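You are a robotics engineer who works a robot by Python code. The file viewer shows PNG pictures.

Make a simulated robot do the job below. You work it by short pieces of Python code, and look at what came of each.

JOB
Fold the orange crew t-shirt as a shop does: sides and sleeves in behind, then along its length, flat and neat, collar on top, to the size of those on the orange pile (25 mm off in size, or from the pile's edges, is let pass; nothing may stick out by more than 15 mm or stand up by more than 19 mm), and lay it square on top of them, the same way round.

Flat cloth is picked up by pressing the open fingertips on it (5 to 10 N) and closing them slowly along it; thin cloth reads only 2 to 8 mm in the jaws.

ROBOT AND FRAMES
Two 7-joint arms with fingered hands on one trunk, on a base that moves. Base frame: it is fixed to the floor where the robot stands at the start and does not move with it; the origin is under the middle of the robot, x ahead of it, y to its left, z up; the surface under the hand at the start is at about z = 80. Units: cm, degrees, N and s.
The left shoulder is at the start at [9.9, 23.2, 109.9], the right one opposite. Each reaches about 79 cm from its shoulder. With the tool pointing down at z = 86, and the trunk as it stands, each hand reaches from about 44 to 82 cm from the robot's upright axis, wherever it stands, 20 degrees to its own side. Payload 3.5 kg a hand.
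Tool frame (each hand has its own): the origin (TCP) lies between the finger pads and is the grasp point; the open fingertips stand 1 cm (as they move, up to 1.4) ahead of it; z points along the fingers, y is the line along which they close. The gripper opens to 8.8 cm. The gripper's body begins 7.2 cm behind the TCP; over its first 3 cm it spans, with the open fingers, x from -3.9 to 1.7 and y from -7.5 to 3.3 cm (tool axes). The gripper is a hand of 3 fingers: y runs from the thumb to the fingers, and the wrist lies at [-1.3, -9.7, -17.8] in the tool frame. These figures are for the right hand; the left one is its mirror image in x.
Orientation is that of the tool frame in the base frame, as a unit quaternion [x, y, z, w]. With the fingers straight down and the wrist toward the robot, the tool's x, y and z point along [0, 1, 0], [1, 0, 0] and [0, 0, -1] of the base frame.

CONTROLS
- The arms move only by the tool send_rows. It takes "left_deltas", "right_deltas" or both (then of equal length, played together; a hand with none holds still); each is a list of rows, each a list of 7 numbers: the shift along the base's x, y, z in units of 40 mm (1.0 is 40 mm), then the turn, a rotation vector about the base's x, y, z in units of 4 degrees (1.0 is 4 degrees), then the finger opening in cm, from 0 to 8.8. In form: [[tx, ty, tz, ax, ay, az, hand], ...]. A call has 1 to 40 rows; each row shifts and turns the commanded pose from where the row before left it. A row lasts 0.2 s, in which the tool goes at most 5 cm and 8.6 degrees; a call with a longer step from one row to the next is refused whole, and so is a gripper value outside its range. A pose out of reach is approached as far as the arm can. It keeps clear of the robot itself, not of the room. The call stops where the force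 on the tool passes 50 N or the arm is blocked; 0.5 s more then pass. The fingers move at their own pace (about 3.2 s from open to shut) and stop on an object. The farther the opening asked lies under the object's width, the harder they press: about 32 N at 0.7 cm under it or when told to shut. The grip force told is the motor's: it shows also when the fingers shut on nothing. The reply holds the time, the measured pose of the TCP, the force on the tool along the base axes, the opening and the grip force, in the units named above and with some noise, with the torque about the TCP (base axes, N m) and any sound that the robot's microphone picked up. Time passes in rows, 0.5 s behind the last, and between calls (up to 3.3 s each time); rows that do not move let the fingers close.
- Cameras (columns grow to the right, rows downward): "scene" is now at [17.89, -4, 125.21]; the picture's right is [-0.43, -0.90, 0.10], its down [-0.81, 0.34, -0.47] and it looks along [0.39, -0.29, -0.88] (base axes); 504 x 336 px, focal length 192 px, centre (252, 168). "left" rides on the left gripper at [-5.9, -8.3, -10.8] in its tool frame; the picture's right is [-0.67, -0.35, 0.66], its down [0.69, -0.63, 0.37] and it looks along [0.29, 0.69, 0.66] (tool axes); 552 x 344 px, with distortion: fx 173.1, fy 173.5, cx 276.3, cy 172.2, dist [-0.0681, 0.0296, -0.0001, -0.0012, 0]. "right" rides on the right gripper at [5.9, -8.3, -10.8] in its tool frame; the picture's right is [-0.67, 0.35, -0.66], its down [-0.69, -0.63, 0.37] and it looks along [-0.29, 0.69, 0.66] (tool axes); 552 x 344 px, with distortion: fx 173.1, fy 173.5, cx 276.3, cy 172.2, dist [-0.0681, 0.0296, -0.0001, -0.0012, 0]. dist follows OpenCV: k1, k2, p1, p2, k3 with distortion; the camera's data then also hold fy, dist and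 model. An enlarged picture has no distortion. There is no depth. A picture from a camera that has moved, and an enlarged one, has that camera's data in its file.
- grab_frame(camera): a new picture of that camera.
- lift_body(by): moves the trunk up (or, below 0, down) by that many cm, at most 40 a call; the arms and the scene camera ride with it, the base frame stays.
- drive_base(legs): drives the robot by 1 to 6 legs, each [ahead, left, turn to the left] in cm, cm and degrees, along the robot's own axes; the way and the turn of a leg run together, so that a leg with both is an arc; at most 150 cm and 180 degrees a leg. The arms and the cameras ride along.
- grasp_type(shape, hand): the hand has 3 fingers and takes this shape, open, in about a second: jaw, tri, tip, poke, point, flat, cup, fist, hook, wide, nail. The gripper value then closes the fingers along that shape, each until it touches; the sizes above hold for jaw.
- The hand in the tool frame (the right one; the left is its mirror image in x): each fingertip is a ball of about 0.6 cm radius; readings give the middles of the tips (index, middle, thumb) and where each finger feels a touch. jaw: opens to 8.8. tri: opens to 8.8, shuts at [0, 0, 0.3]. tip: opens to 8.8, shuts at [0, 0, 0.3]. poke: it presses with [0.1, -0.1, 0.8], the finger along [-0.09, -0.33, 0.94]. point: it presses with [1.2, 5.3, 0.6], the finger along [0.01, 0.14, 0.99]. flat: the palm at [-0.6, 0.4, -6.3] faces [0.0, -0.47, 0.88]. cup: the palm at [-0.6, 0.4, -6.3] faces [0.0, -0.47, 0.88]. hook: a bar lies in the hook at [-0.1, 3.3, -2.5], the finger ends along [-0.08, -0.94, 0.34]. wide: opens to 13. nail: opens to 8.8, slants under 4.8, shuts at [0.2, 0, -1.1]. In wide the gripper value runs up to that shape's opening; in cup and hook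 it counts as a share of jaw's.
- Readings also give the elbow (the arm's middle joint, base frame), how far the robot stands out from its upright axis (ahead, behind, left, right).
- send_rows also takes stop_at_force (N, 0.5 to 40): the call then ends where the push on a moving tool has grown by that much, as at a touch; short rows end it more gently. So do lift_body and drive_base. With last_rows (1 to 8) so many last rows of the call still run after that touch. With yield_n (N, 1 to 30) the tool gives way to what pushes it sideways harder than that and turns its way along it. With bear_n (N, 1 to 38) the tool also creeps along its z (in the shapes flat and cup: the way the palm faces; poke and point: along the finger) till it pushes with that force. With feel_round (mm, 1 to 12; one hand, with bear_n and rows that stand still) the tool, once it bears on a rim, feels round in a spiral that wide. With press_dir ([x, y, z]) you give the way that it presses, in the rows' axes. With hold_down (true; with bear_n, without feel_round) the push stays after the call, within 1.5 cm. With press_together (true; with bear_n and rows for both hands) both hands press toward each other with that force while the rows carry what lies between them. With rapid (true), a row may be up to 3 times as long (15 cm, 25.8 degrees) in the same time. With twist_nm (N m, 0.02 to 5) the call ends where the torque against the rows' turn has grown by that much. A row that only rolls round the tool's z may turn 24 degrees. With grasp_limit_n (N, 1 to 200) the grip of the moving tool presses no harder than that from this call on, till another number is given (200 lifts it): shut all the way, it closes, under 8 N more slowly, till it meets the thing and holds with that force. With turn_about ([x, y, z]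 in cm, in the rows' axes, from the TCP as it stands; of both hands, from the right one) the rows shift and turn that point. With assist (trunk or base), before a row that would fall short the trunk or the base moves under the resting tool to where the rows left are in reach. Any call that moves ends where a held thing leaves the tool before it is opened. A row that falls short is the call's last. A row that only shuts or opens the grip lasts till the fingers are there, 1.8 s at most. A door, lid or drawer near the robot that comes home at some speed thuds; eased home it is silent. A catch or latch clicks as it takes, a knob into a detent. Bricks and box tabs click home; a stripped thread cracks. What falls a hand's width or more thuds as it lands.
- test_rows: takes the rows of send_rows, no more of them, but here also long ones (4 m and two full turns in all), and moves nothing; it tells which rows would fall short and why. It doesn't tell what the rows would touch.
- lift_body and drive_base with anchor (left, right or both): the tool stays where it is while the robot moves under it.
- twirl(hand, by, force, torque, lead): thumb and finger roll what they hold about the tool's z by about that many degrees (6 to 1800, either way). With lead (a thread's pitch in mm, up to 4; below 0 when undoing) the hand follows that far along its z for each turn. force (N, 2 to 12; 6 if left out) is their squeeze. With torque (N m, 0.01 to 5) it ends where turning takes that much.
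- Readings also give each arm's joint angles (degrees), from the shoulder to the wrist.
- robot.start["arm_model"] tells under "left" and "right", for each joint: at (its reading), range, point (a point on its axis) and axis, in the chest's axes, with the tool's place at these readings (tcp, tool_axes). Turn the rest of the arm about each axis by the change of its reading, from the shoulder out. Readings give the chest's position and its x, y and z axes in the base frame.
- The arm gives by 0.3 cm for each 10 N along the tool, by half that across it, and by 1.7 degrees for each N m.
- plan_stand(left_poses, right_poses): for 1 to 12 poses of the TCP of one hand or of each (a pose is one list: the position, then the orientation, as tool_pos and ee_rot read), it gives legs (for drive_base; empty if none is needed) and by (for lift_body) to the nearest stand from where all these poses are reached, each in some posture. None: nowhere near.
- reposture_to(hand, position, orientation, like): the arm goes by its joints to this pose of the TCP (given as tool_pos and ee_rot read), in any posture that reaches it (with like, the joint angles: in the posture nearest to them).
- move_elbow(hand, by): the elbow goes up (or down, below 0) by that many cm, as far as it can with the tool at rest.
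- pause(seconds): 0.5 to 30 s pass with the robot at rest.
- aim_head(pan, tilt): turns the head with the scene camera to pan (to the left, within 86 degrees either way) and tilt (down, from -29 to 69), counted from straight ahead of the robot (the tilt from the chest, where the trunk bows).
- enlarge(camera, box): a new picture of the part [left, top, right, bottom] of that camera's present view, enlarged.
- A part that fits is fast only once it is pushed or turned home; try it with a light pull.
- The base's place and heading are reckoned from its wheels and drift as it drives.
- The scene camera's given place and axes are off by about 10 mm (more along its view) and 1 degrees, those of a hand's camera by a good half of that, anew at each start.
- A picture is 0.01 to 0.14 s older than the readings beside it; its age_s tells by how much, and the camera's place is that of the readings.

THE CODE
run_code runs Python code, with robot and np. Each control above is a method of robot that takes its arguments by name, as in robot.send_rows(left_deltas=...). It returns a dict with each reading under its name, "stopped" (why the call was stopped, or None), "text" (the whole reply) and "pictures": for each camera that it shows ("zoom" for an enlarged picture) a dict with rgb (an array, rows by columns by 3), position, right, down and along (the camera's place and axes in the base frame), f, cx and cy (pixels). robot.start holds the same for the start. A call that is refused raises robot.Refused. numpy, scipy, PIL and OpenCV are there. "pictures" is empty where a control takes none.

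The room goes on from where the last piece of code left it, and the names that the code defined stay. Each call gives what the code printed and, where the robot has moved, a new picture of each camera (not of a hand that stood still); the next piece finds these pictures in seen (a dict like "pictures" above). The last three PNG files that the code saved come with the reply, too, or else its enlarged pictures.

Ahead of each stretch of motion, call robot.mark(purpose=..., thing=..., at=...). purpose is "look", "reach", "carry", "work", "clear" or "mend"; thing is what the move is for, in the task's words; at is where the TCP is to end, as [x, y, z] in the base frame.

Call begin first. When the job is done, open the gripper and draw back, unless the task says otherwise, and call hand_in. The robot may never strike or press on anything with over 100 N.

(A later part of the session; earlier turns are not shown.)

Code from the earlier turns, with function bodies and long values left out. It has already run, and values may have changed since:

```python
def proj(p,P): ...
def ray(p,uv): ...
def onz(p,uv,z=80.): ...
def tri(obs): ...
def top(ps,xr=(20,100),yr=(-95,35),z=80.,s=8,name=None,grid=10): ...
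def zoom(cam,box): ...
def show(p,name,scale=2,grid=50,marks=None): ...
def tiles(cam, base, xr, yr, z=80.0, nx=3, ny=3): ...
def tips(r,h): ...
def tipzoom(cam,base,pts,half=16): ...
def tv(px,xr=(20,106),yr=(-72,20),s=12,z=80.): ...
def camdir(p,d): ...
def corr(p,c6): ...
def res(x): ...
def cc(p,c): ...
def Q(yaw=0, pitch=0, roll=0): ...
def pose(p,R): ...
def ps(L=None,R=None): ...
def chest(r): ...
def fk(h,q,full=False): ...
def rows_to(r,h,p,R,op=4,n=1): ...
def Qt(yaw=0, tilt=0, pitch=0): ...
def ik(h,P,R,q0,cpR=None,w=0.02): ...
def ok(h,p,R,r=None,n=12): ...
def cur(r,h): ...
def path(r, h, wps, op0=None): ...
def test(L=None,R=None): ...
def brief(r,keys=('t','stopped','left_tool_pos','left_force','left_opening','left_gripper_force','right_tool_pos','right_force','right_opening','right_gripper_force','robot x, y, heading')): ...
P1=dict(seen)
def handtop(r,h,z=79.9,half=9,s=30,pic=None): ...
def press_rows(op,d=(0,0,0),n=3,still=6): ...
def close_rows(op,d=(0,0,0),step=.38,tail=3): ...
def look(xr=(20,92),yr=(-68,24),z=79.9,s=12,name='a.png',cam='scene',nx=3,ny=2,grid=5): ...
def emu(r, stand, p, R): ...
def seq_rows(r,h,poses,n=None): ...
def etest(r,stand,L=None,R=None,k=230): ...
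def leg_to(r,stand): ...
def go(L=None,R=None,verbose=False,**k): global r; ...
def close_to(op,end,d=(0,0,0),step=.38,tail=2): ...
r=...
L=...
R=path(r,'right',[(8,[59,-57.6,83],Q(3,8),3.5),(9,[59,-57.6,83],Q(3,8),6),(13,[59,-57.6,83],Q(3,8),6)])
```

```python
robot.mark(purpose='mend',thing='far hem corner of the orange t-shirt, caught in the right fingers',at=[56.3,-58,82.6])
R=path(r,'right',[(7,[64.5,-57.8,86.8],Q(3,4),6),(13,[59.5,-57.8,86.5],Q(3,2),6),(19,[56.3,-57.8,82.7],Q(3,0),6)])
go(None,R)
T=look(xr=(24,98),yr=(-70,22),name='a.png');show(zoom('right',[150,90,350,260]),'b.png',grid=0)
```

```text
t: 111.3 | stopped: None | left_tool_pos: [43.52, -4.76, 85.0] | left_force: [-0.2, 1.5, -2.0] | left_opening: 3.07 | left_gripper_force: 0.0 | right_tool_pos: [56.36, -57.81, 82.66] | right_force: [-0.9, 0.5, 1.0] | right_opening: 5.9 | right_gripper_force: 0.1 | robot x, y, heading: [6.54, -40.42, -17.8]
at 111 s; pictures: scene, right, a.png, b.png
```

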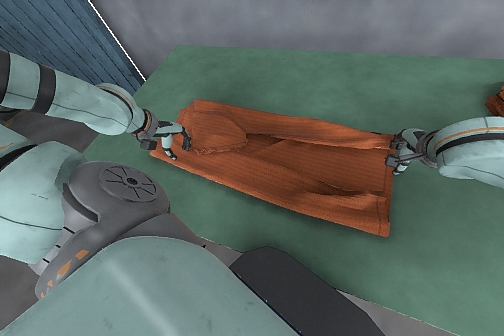

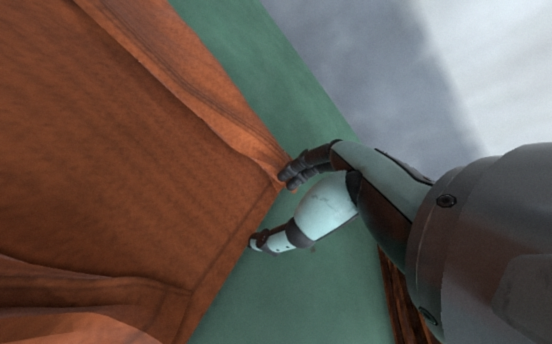

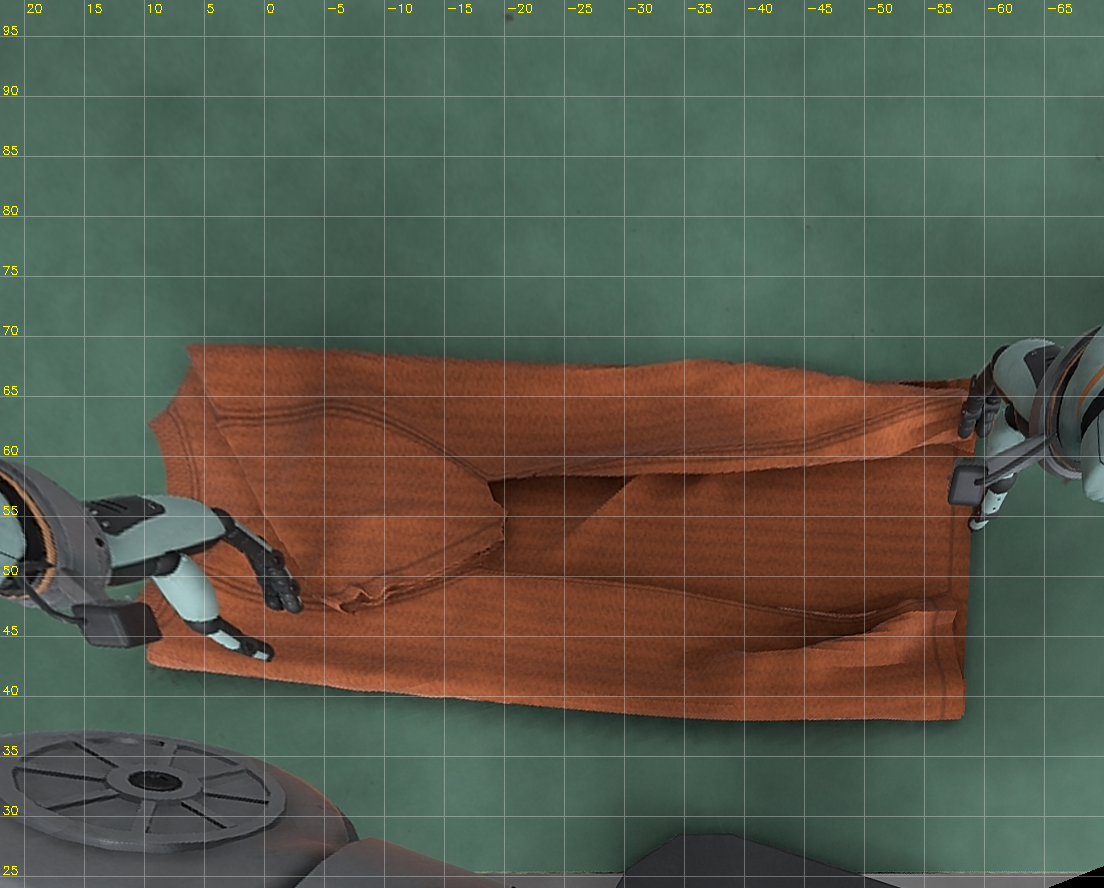

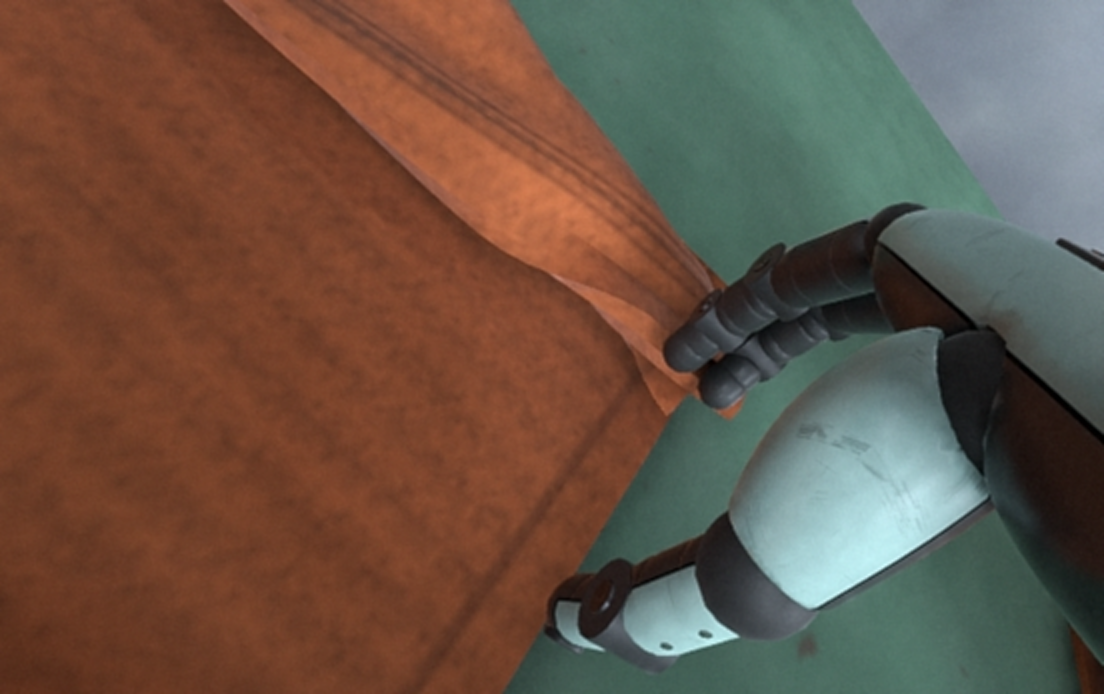

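```python
r=robot.grasp_type(shape='tip',hand='right');print(r['text'])
show(zoom('right',[200,100,360,260]),'b.png',grid=0);show(zoom('scene',[350,105,425,165]),'c.png',grid=0)
```

```text
t: 112.2
left_tool_pos: [43.52, -4.75, 85.0]
left_ee_rot: [0.76, 0.636, -0.081, -0.102]
left_force: [-0.2, 1.6, -2.0]
left_moment: [-0.15, -0.3, -0.08]
left_opening: 3.07
left_gripper_force: 0.0
left_shape: jaw
left_fingertips: [[-0.51, 2.11, 0.28], [0.89, 2.14, 0.28], [0.04, -2.05, 0.25]]
left_joint angles: [41.1, 144.8, -81.2, 143.2, 75.2, -13.8, 46.7]
left_elbow: [23.4, 1.2, 128.9]
right_tool_pos: [56.37, -57.79, 82.69]
right_ee_rot: [0.688, 0.726, 0.003, 0.003]
right_force: [-0.8, 0.4, 1.0]
right_moment: [0.0, 0.03, 0.17]
right_opening: 8.16
right_gripper_force: 0.1
right_shape: tip
right_fingertips: [[0.03, 4.84, 0.19], [-0.72, -0.3, -3.73], [0.06, -5.08, 0.15]]
right_joint angles: [87.2, 43.4, -78.1, 108.8, 67.3, -80.0, 95.6]
right_elbow: [32.3, -84.3, 104.9]
trunk travel left (down, up): [-16.4, 29.1]
robot x, y, heading: [6.54, -40.42, -17.8]
stands out: [58.0, 25.0, 52.0, 40.0]
chest position: [10.39, -41.39, 108.22]
chest axes: [[0.9274, -0.2994, -0.2242], [0.307, 0.9517, -0.0011], [0.2137, -0.0678, 0.9745]]
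head pan, tilt: [38.0, 50.0]
at 113 s; pictures: scene, right, b.png, c.png
```

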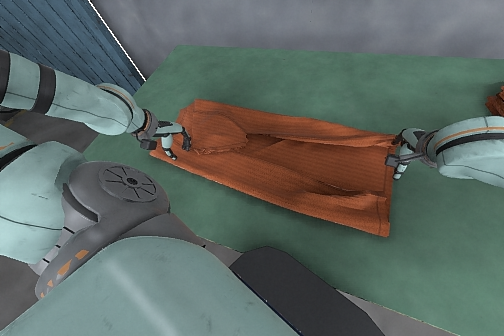

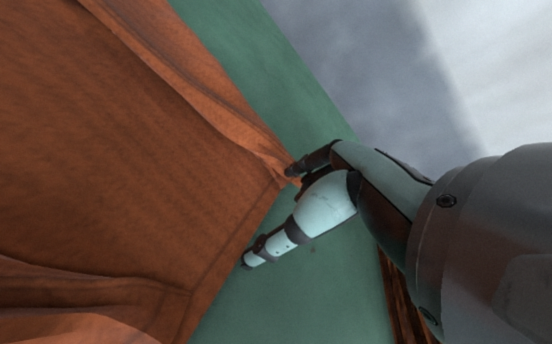

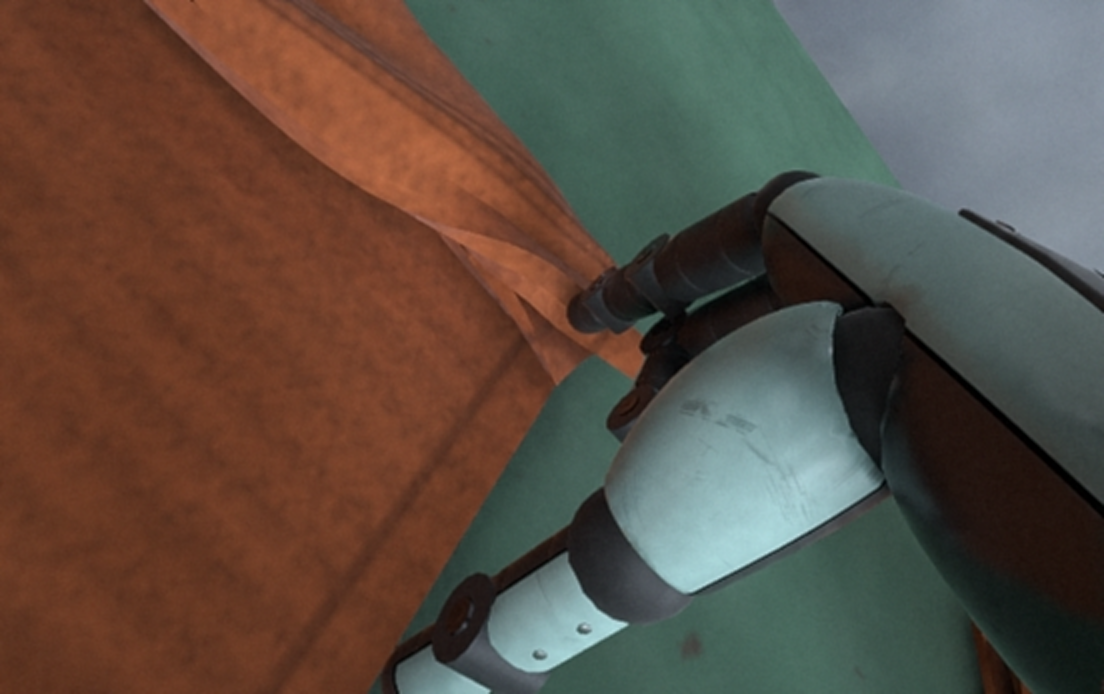

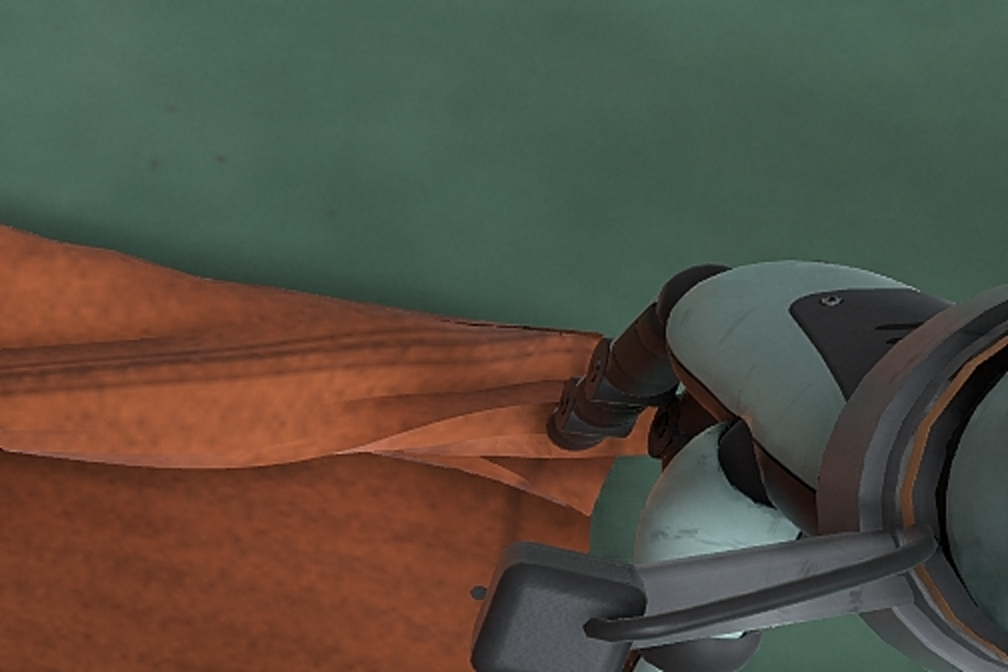

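```python
robot.mark(purpose='clear',thing='far flap of the orange t-shirt',at=[57,-61,88])
R=path(r,'right',[(5,[56.6,-58,85.5],Q(3,0),8),(12,[57.5,-61.5,88],Q(3,0),5)])
L=path(r,'left',[(5,[48,-5.5,88],Q(-10,-10),3),(12,[57,-14,92],Q(-20,0),4.5)])
go(L,R)
T=look(xr=(24,98),yr=(-70,22),name='a.png');show(zoom('right',[60,60,330,330]),'b.png',grid=0);show(zoom('scene',[300,105,425,245]),'c.png',grid=0)
```

```text
t: 116.0 | stopped: None | left_tool_pos: [56.97, -14.03, 92.04] | left_force: [-0.8, -0.2, -1.9] | left_opening: 4.45 | left_gripper_force: 0.0 | right_tool_pos: [57.49, -61.51, 87.95] | right_force: [-0.9, -0.8, -0.3] | right_opening: 3.94 | right_gripper_force: 0.0 | robot x, y, heading: [6.54, -40.42, -17.8]
at 116 s; pictures: scene, right, left, a.png, b.png, c.png
```

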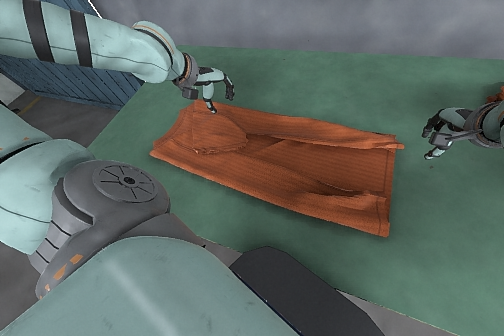

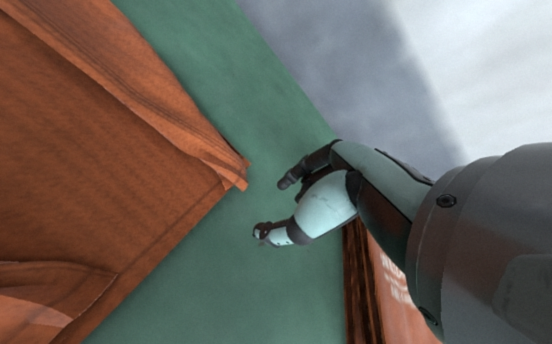

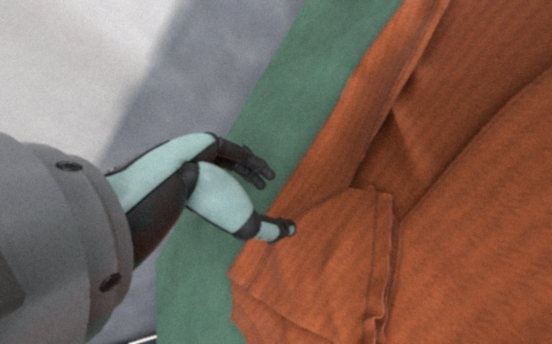

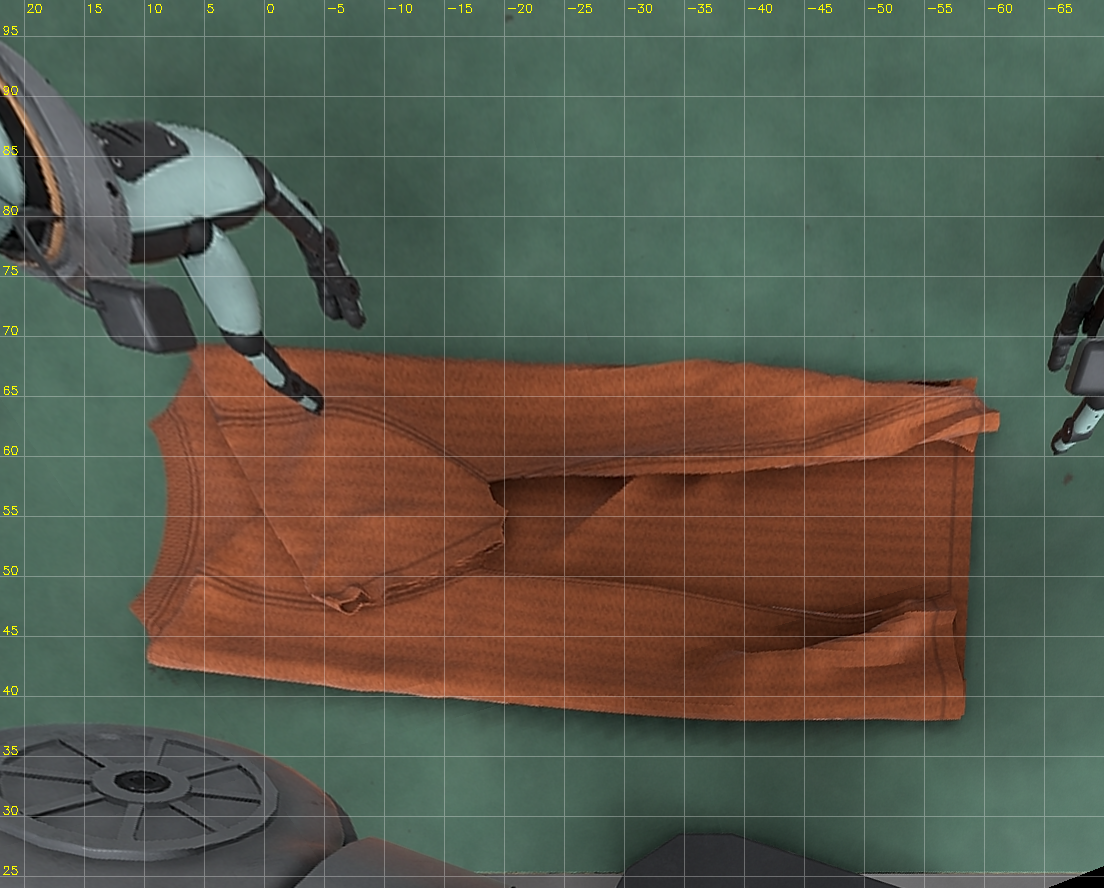

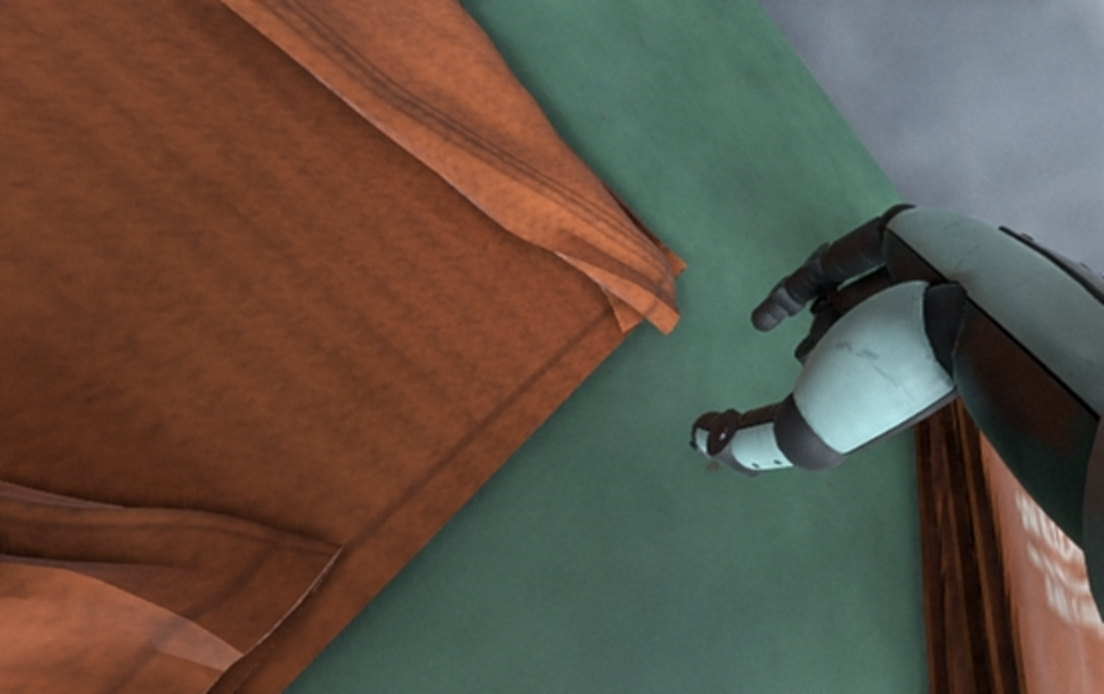

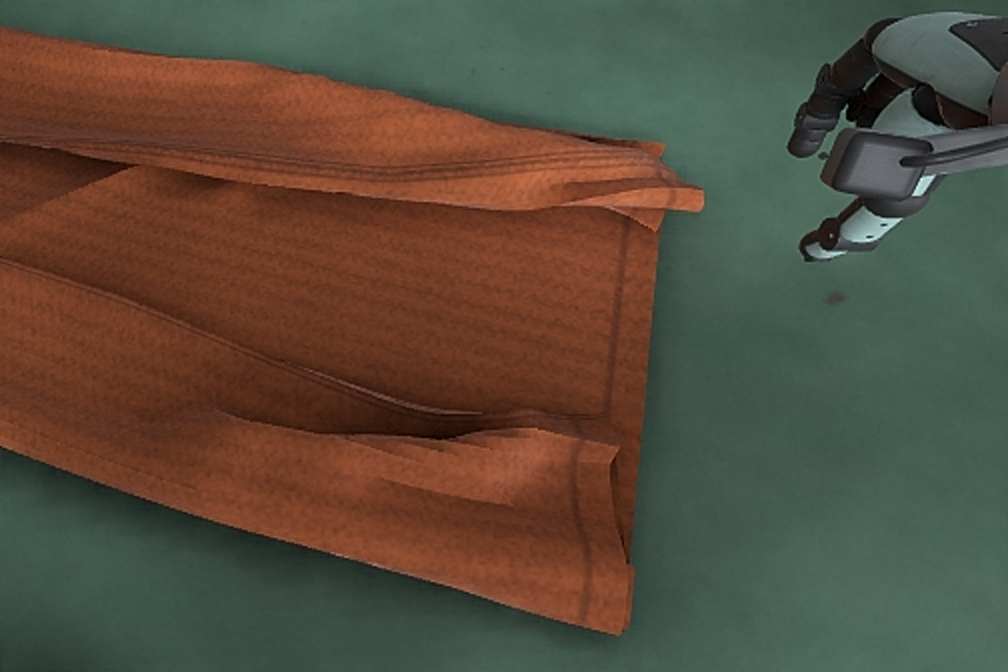

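```python
za=zoom('scene',[345,120,415,166]);zb=zoom('right',[175,125,265,200])
show(za,'a.png');show(zb,'b.png')
pl=robot.grab_frame(camera='left')['pictures']['left'];zl=zoom('left',[340,0,480,130]);show(zl,'c.png')
```

```text
at 116 s; pictures: a.png, b.png, c.png
```

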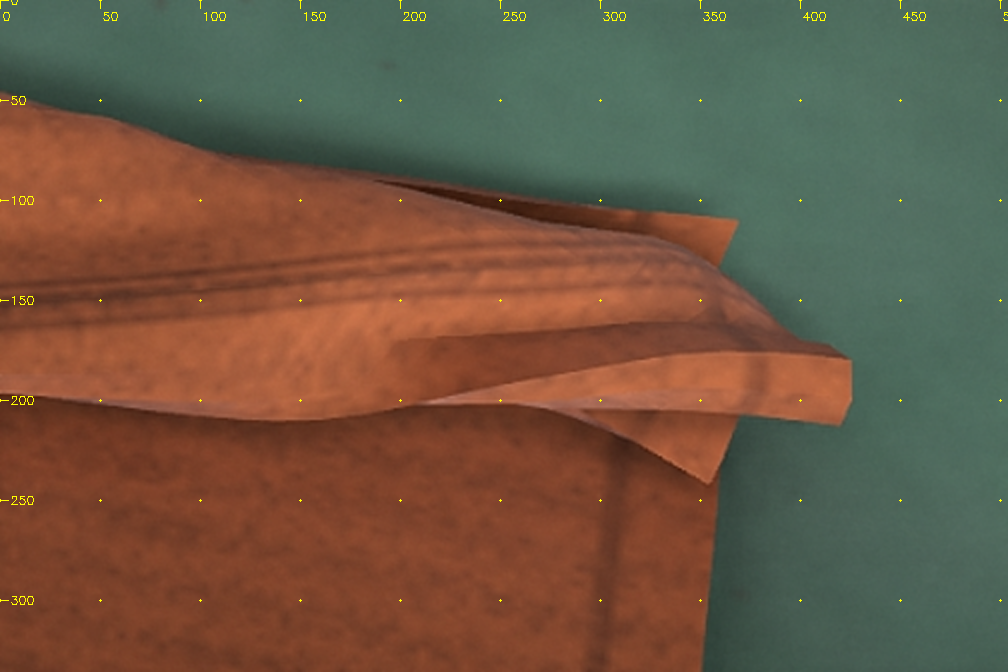

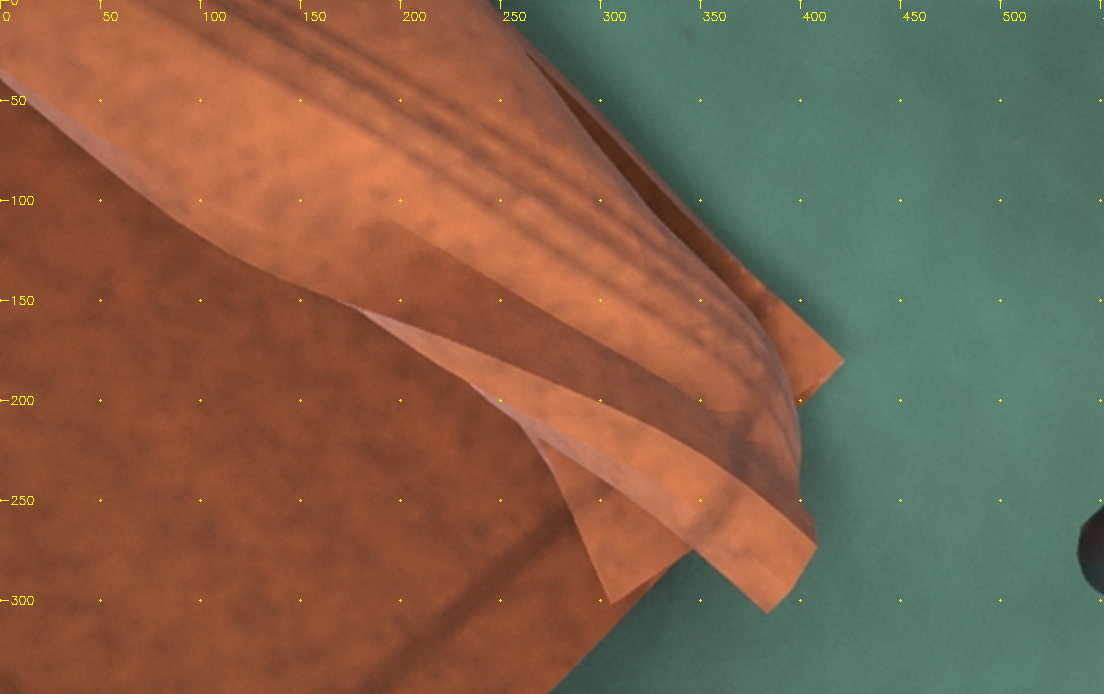

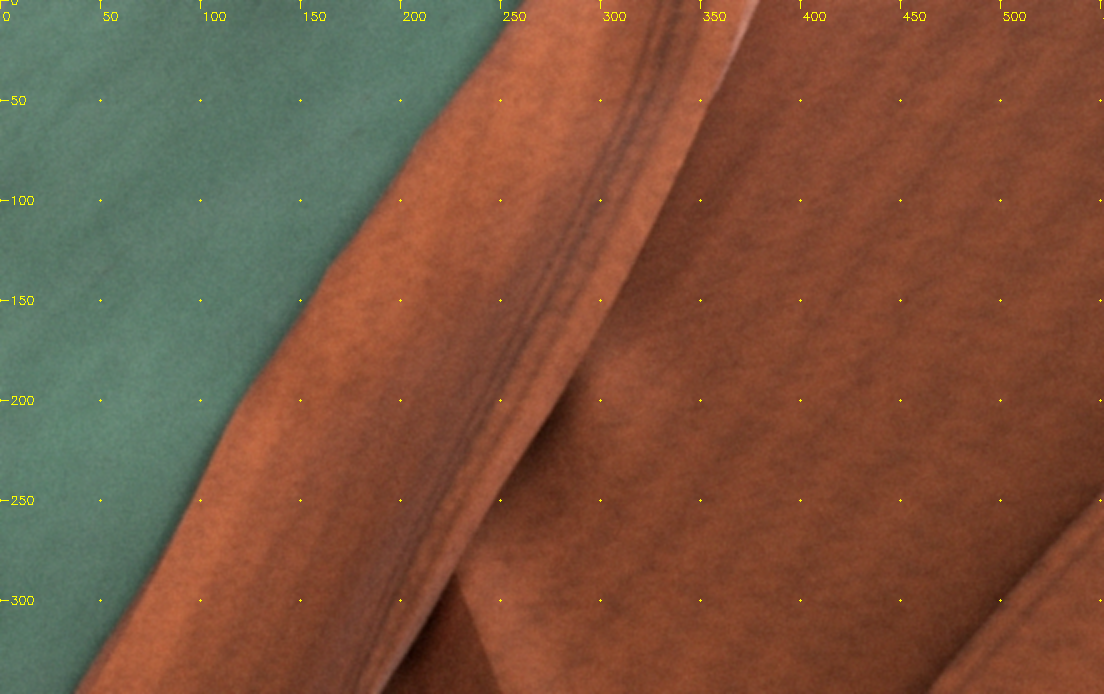

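```python
zac=cc(za,'scene');zbc=cc(zb,'right')
for n,a,b in [('outer corner',(369,110),(422,180)),('tab top',(426,180),(408,272)),('tab low',(420,212),(384,306)),('inner pt',(355,242),(306,301)),('pleat start',(188,91),(263,27)),('fold join',(212,201),(173,152)),('seam end',(358,150),(380,205))]:
    X,e=tri([(zac,a),(zbc,b)]);print(n,X.round(1),e)
```

```text
outer corner [ 64.2 -58.4  82.4] [0.05, 0.05]
tab top [ 60.  -59.3  84.1] [0.01, 0.01]
tab low [ 59.5 -59.6  83.1] [0.03, 0.03]
inner pt [ 58.9 -58.3  81.7] [0.05, 0.05]
pleat start [ 63.4 -52.5  82.8] [0.05, 0.05]
fold join [ 58.9 -53.6  82.5] [0.01, 0.01]
seam end [ 61.9 -57.9  82.8] [0.0, 0.0]
at 116 s; pictures: none, as the robot has not moved
```

```python
p=cc(P1['scene'],'scene')
for n,uv in [('left foot',(164,236)),('left foot r',(171,231)),('right foot',(422,246)),('right foot l',(414,241))]: print(n,onz(p,uv,0).round(1))
for n,uv in [('base front L',(198,302)),('base front',(258,294)),('base front R',(312,303)),('base side R',(347,335)),('base side L',(176,335))]: print(n,(onz(p,uv,25)-[-24.74,-31.21,0]).round(1),(onz(p,uv,45)-[-24.74,-31.21,0]).round(1))
here=r['robot x, y, heading']
for yr_ in (-90,90):
    print('right yaw',yr_)
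    etest(r,here,[([60,-45,90],Q(-70)),([61.5,-53.3,82.2],Q(-80)),([54,-53.3,82.2],Q(-80)),([60,-56.5,81],Q(-90)),([61,-50,92],Q(-90)),([62,-42,99],Q(-90))],[([43,-62,90],Q(yr_/3)),([42,-60,88],Q(yr_*2/3)),([42,-58,88],Q(yr_)),([42,-56,81],Q(yr_)),([42.5,-50,92],Q(yr_)),([43,-42,99],Q(yr_))],k=260)
print(ps([pose([63.5,5,83],Q(-95)),pose([64,-24,81],Q(-95))],[pose([45.5,6.5,83],Q(-95)),pose([42,-23,81],Q(-95))]))
```

```text
left foot [26.9 31.4  0. ]
left foot r [30.3 27.8  0. ]
right foot [  28.8 -130.9    0. ]
right foot l [  31.6 -127.3    0. ]
base front L [18.3 26.5 25. ] [18.5 21.5 45. ]
base front [22.6  0.5 25. ] [22.   0.6 45. ]
base front R [ 20.6 -22.8  25. ] [ 20.4 -18.1  45. ]
base side R [ 10.9 -35.4  25. ] [ 12.5 -28.2  45. ]
base side L [ 7.  33.1 25. ] [ 9.4 26.8 45. ]
right yaw -90
[6.54, -40.42, -17.8] ["right hand would fall short: row 16, 17, 18, 19, 20, 21, 22, 23, 24, 25, 26, 27, 28, 29, 30, 31, 32, 33, 34, 35, 36 (row 16: the arm would meet the robot's body; short by 0.3 cm and 4.0 degrees; the last pose is in reach with the trunk moved by -5.0 cm; with a"]
right yaw 90
[6.54, -40.42, -17.8] ['every row is in reach']
legs: None
by: None
at 116 s; pictures: scene
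```

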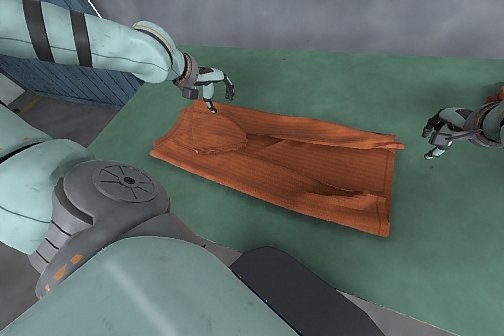

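```python
print(ps([pose([64,-24,81],Q(-95))],[pose([42,-23,81],Q(-95))]))
print(ps([pose([64,-24,81],Q(-95))],[pose([42,-23,81],Q(-75))]))
print(ps(None,[pose([42,-23,81],Q(-95))]))
for s in [(2,0,-45),(-2,0,-45),(-5,-5,-35),(2,8,-60),(-5,5,-50),(6,-10,-20),(0,-12,-35)]:
    etest(r,s,[([63,-15,92],Q(s[2]-10)),([64,-20,88],Q(-70)),([64,-23,81],Q(-95)),([64,-15,105],Q(-95)),([64,-20,118],Q(-95))],[([42,-25,92],Q(s[2])),([42,-22,88],Q(-70)),([42,-22,81],Q(-95)),([42,-15,105],Q(-95)),([42,-20,118],Q(-95))],k=200)
```

```text
legs: [[0.0, 22.5, 0.0]]
by: 0.0
legs: [[0.0, 22.5, 0.0]]
by: 0.0
legs: [[0.0, 22.5, 0.0]]
by: 0.0
(2, 0, -45) ["right hand would fall short: row 19, 20, 21, 22, 23, 24, 25, 26, 27, 28, 29, 30, 31, 32 (row 19: the arm would meet the robot's body; short by 0.7 cm and 2.0 degrees; the last pose is in reach with th"]
(-2, 0, -45) ["right hand would fall short: row 19, 20, 21, 22, 23, 24, 26, 27, 28, 29, 30, 31, 32 (row 19: the arm would meet the robot's body; short by 0.9 cm and 3.0 degrees; no clear posture reaches the last pos"]
(-5, -5, -35) ["right hand would fall short: row 19, 20, 21, 22, 23, 24, 25, 26, 27, 28, 29, 30, 31, 32 (row 19: the arm would meet the robot's body; short by 0.8 cm and 3.0 degrees; no clear posture reaches the last"]
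(2, 8, -60) ["right hand would fall short: row 20, 21, 22, 23, 24, 25, 26, 27, 28, 29, 30, 31, 32 (row 20: the arm would meet the robot's body; short by 0.9 cm and 3.0 degrees; no clear posture reaches the last pos"]
(-5, 5, -50) ["right hand would fall short: row 18, 19, 20, 21, 22, 23, 24, 25, 26, 27, 28, 29, 30, 31, 32 (row 18: the arm would meet the robot's body; short by 0.9 cm and 3.0 degrees; no clear posture reaches the "]
(6, -10, -20) ["right hand would fall short: row 15, 16, 17, 18, 19, 20, 21, 22, 23, 24, 34, 35, 36, 37, 38, 39, 40 (row 15: the arm would meet the robot's body; short by 0.4 cm and 4.0 degrees; another posture of th"]
(0, -12, -35) ["right hand would fall short: row 14, 15, 16, 17, 18, 19, 20, 21, 22, 23, 24, 25, 26, 27, 28, 29, 30, 31, 32 (row 14: the arm would meet the robot's body; short by 0.5 cm and 4.0 degrees; no clear post"]
at 116 s; pictures: scene
```

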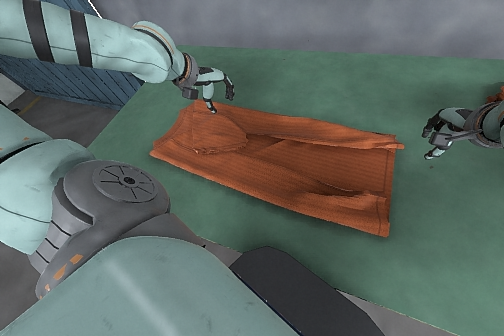

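```python
for s in [(2,0,-45),(-2,-5,-35),(6,-10,-20),(6,-18,-20)]:
    etest(r,s,[([63,15,100],Q(s[2]))],[([42,-25,92],Q(s[2])),([42,-22,88],Q(-70)),([42,-22,81],Q(-95)),([42,-15,105],Q(-95)),([42,-20,118],Q(-95))],k=200)
s=(2,0,-45)
for xl,xr_,yl,yr_ in [(65,41,-95,-95),(66,40,-95,-95),(64,42,-95,-70),(64,42,-120,-70),(64,42,-70,-70),(64,42,-95,-50),(64,42,-110,-80)]:
    print(xl,xr_,yl,yr_);etest(r,s,[([xl,-15,92],Q(s[2]-10)),([xl,-20,88],Q(-70)),([xl,-23,81],Q(yl)),([xl,-15,105],Q(yl))],[([xr_,-25,92],Q(s[2])),([xr_,-22,88],Q(-50)),([xr_,-21,81],Q(yr_)),([xr_,-13,105],Q(yr_))],k=160)
```

```text
(2, 0, -45) ["right hand would fall short: row 19, 20, 21, 22, 23, 24, 25, 26, 27, 28, 29, 30, 31, 32 (row 19: the arm would meet the robot's body; short by 0.7 cm and 2.0 degrees; the last pose is in reach with th"]
(-2, -5, -35) ["right hand would fall short: row 18, 19, 20, 21, 22, 23, 24, 25, 26, 27, 28, 29, 30, 31, 32 (row 18: the arm would meet the robot's body; short by 0.8 cm and 3.0 degrees; no clear posture reaches the "]
(6, -10, -20) ["right hand would fall short: row 15, 16, 17, 18, 19, 20, 21, 22, 23, 24, 34, 35, 36, 37, 38, 39, 40 (row 15: the arm would meet the robot's body; short by 0.4 cm and 4.0 degrees; another posture of th"]
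(6, -18, -20) ["right hand would fall short: row 13, 14, 15, 16, 17, 18, 19, 20, 21, 22, 23, 24, 37, 38, 39, 40 (row 13: the arm would meet the robot's body; short by 0.6 cm and 6.0 degrees; the last pose is in reach"]
65 41 -95 -95
(2, 0, -45) ["right hand would fall short: row 26, 27, 28, 29, 30, 31, 32, 33, 34, 35, 36, 37, 38, 39, 40 (row 26: the arm would meet the robot's body; short by 0.5 cm and 3."]
66 40 -95 -95
(2, 0, -45) ["right hand would fall short: row 26, 27, 28, 29, 30, 31, 32, 33, 34, 35, 36, 37, 38, 39, 40 (row 26: the arm would meet the robot's body; short by 0.7 cm and 4."]
64 42 -95 -70
(2, 0, -45) ["right hand would fall short: row 34, 35, 36, 37, 38, 39, 40 (row 34: the arm would meet the robot's body; short by 2.5 cm and 0.0 degrees; the last pose is in r"]
64 42 -120 -70
(2, 0, -45) ["right hand would fall short: row 34, 35, 36, 37, 38, 39, 40 (row 34: the arm would meet the robot's body; short by 2.5 cm and 0.0 degrees; the last pose is in r"]
64 42 -70 -70
(2, 0, -45) ["right hand would fall short: row 34, 35, 36, 37, 38, 39, 40 (row 34: the arm would meet the robot's body; short by 2.5 cm and 0.0 degrees; the last pose is in r"]
64 42 -95 -50
(2, 0, -45) ["right hand would fall short: row 40 (row 40: the arm would meet the robot's body; short by 2.4 cm and 0.0 degrees; the last pose is in reach with the trunk move"]
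64 42 -110 -80
(2, 0, -45) ["right hand would fall short: row 29, 30, 31, 32, 33, 34, 35, 36, 37, 38, 39, 40 (row 29: the arm would meet the robot's body; short by 0.5 cm and 2.0 degrees; n"]
at 116 s; pictures: scene
```

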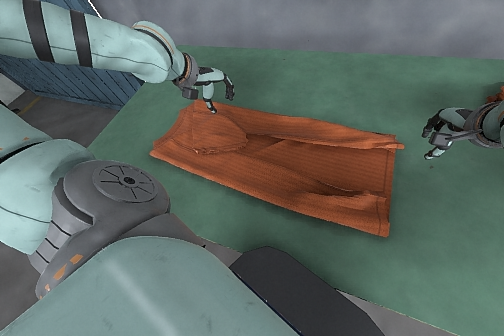

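```python
robot.mark(purpose='mend',thing='bunched far flap at the hem of the orange t-shirt',at=[54,-53.3,82.2])
L=path(r,'left',[(12,[62,-46,89],Q(-65),6.3),(17,[62,-53.3,86],Q(-80),6.3),(22,[61.7,-53.3,82.4],Q(-80),6.3),(24,[60.7,-53.3,82.2],Q(-80),6.3),(34,[54.3,-53.3,82.15],Q(-84),6.3),(39,[54.5,-53.5,86.5],Q(-88),5)])
R=path(r,'right',[(10,[46,-64,90],Q(45),5),(20,[42,-62,88],Q(85),5),(39,[42,-62,88],Q(85),5)])
go(L,R)
T=look(xr=(24,98),yr=(-70,22),name='a.png');show(zoom('left',[130,100,430,344]),'b.png',grid=0);show(zoom('right',[0,60,330,330]),'c.png',grid=0)
```

```text
t: 125.1 | stopped: None | left_tool_pos: [54.53, -53.54, 86.47] | left_force: [0.5, 1.8, -2.7] | left_opening: 4.91 | left_gripper_force: 0.1 | right_tool_pos: [42.03, -61.99, 87.98] | right_force: [-0.7, -1.2, 0.8] | right_opening: 4.78 | right_gripper_force: 0.0 | robot x, y, heading: [6.54, -40.42, -17.8]
at 125 s; pictures: scene, right, left, a.png, b.png, c.png
```

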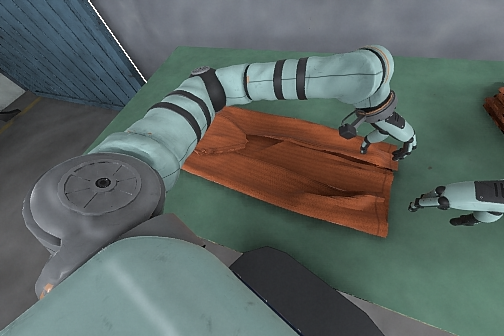

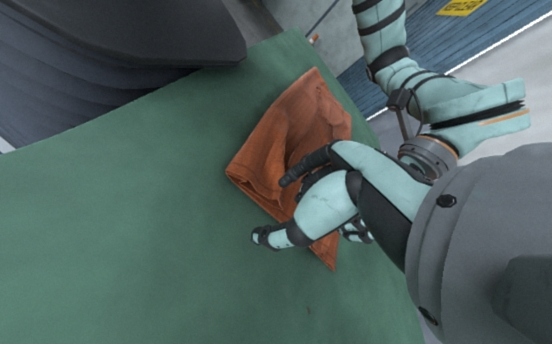

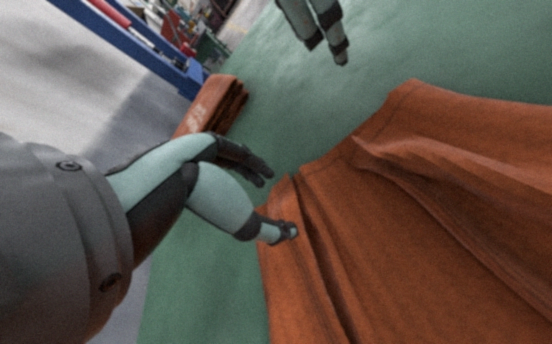

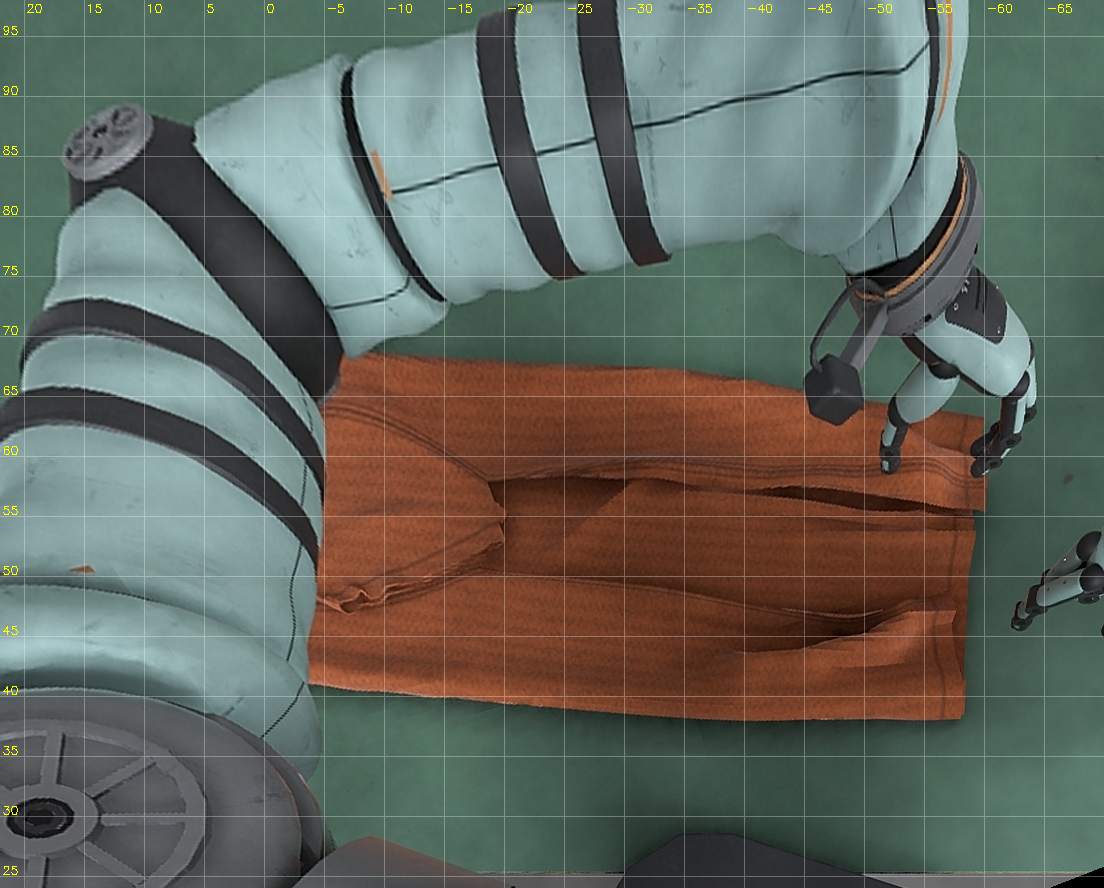

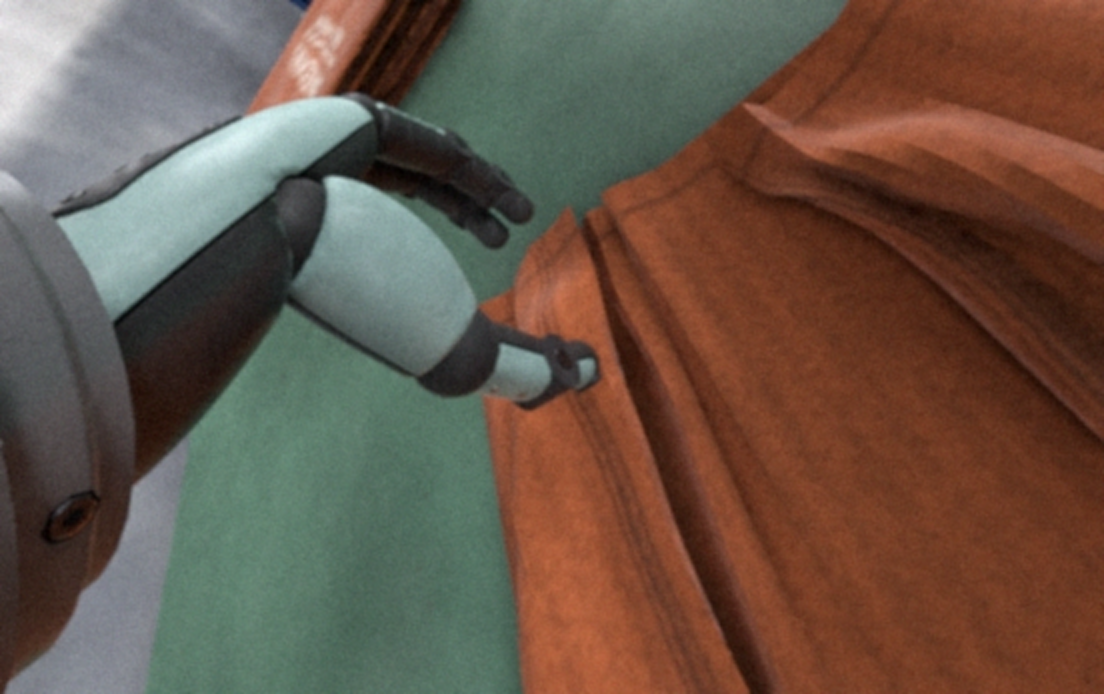

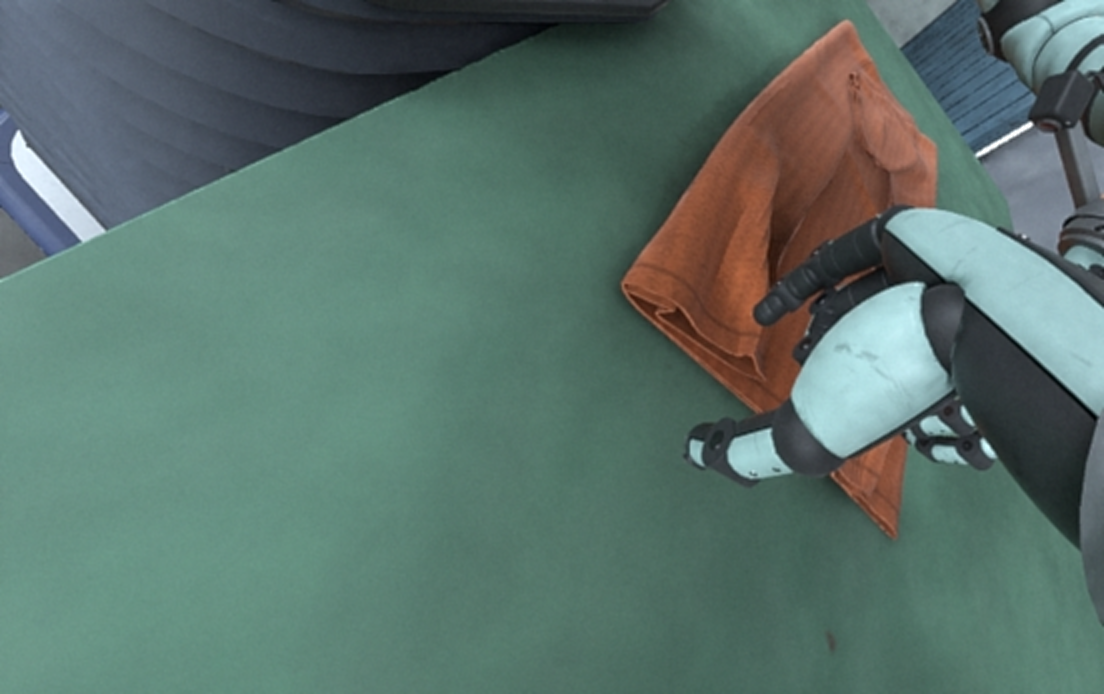

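```python
za=zoom('scene',[330,128,410,190]);zb=zoom('left',[235,150,335,250]);zc=zoom('right',[215,150,345,280])
show(za,'a.png');show(zb,'b.png');show(zc,'c.png')
```

```text
at 125 s; pictures: a.png, b.png, c.png
```

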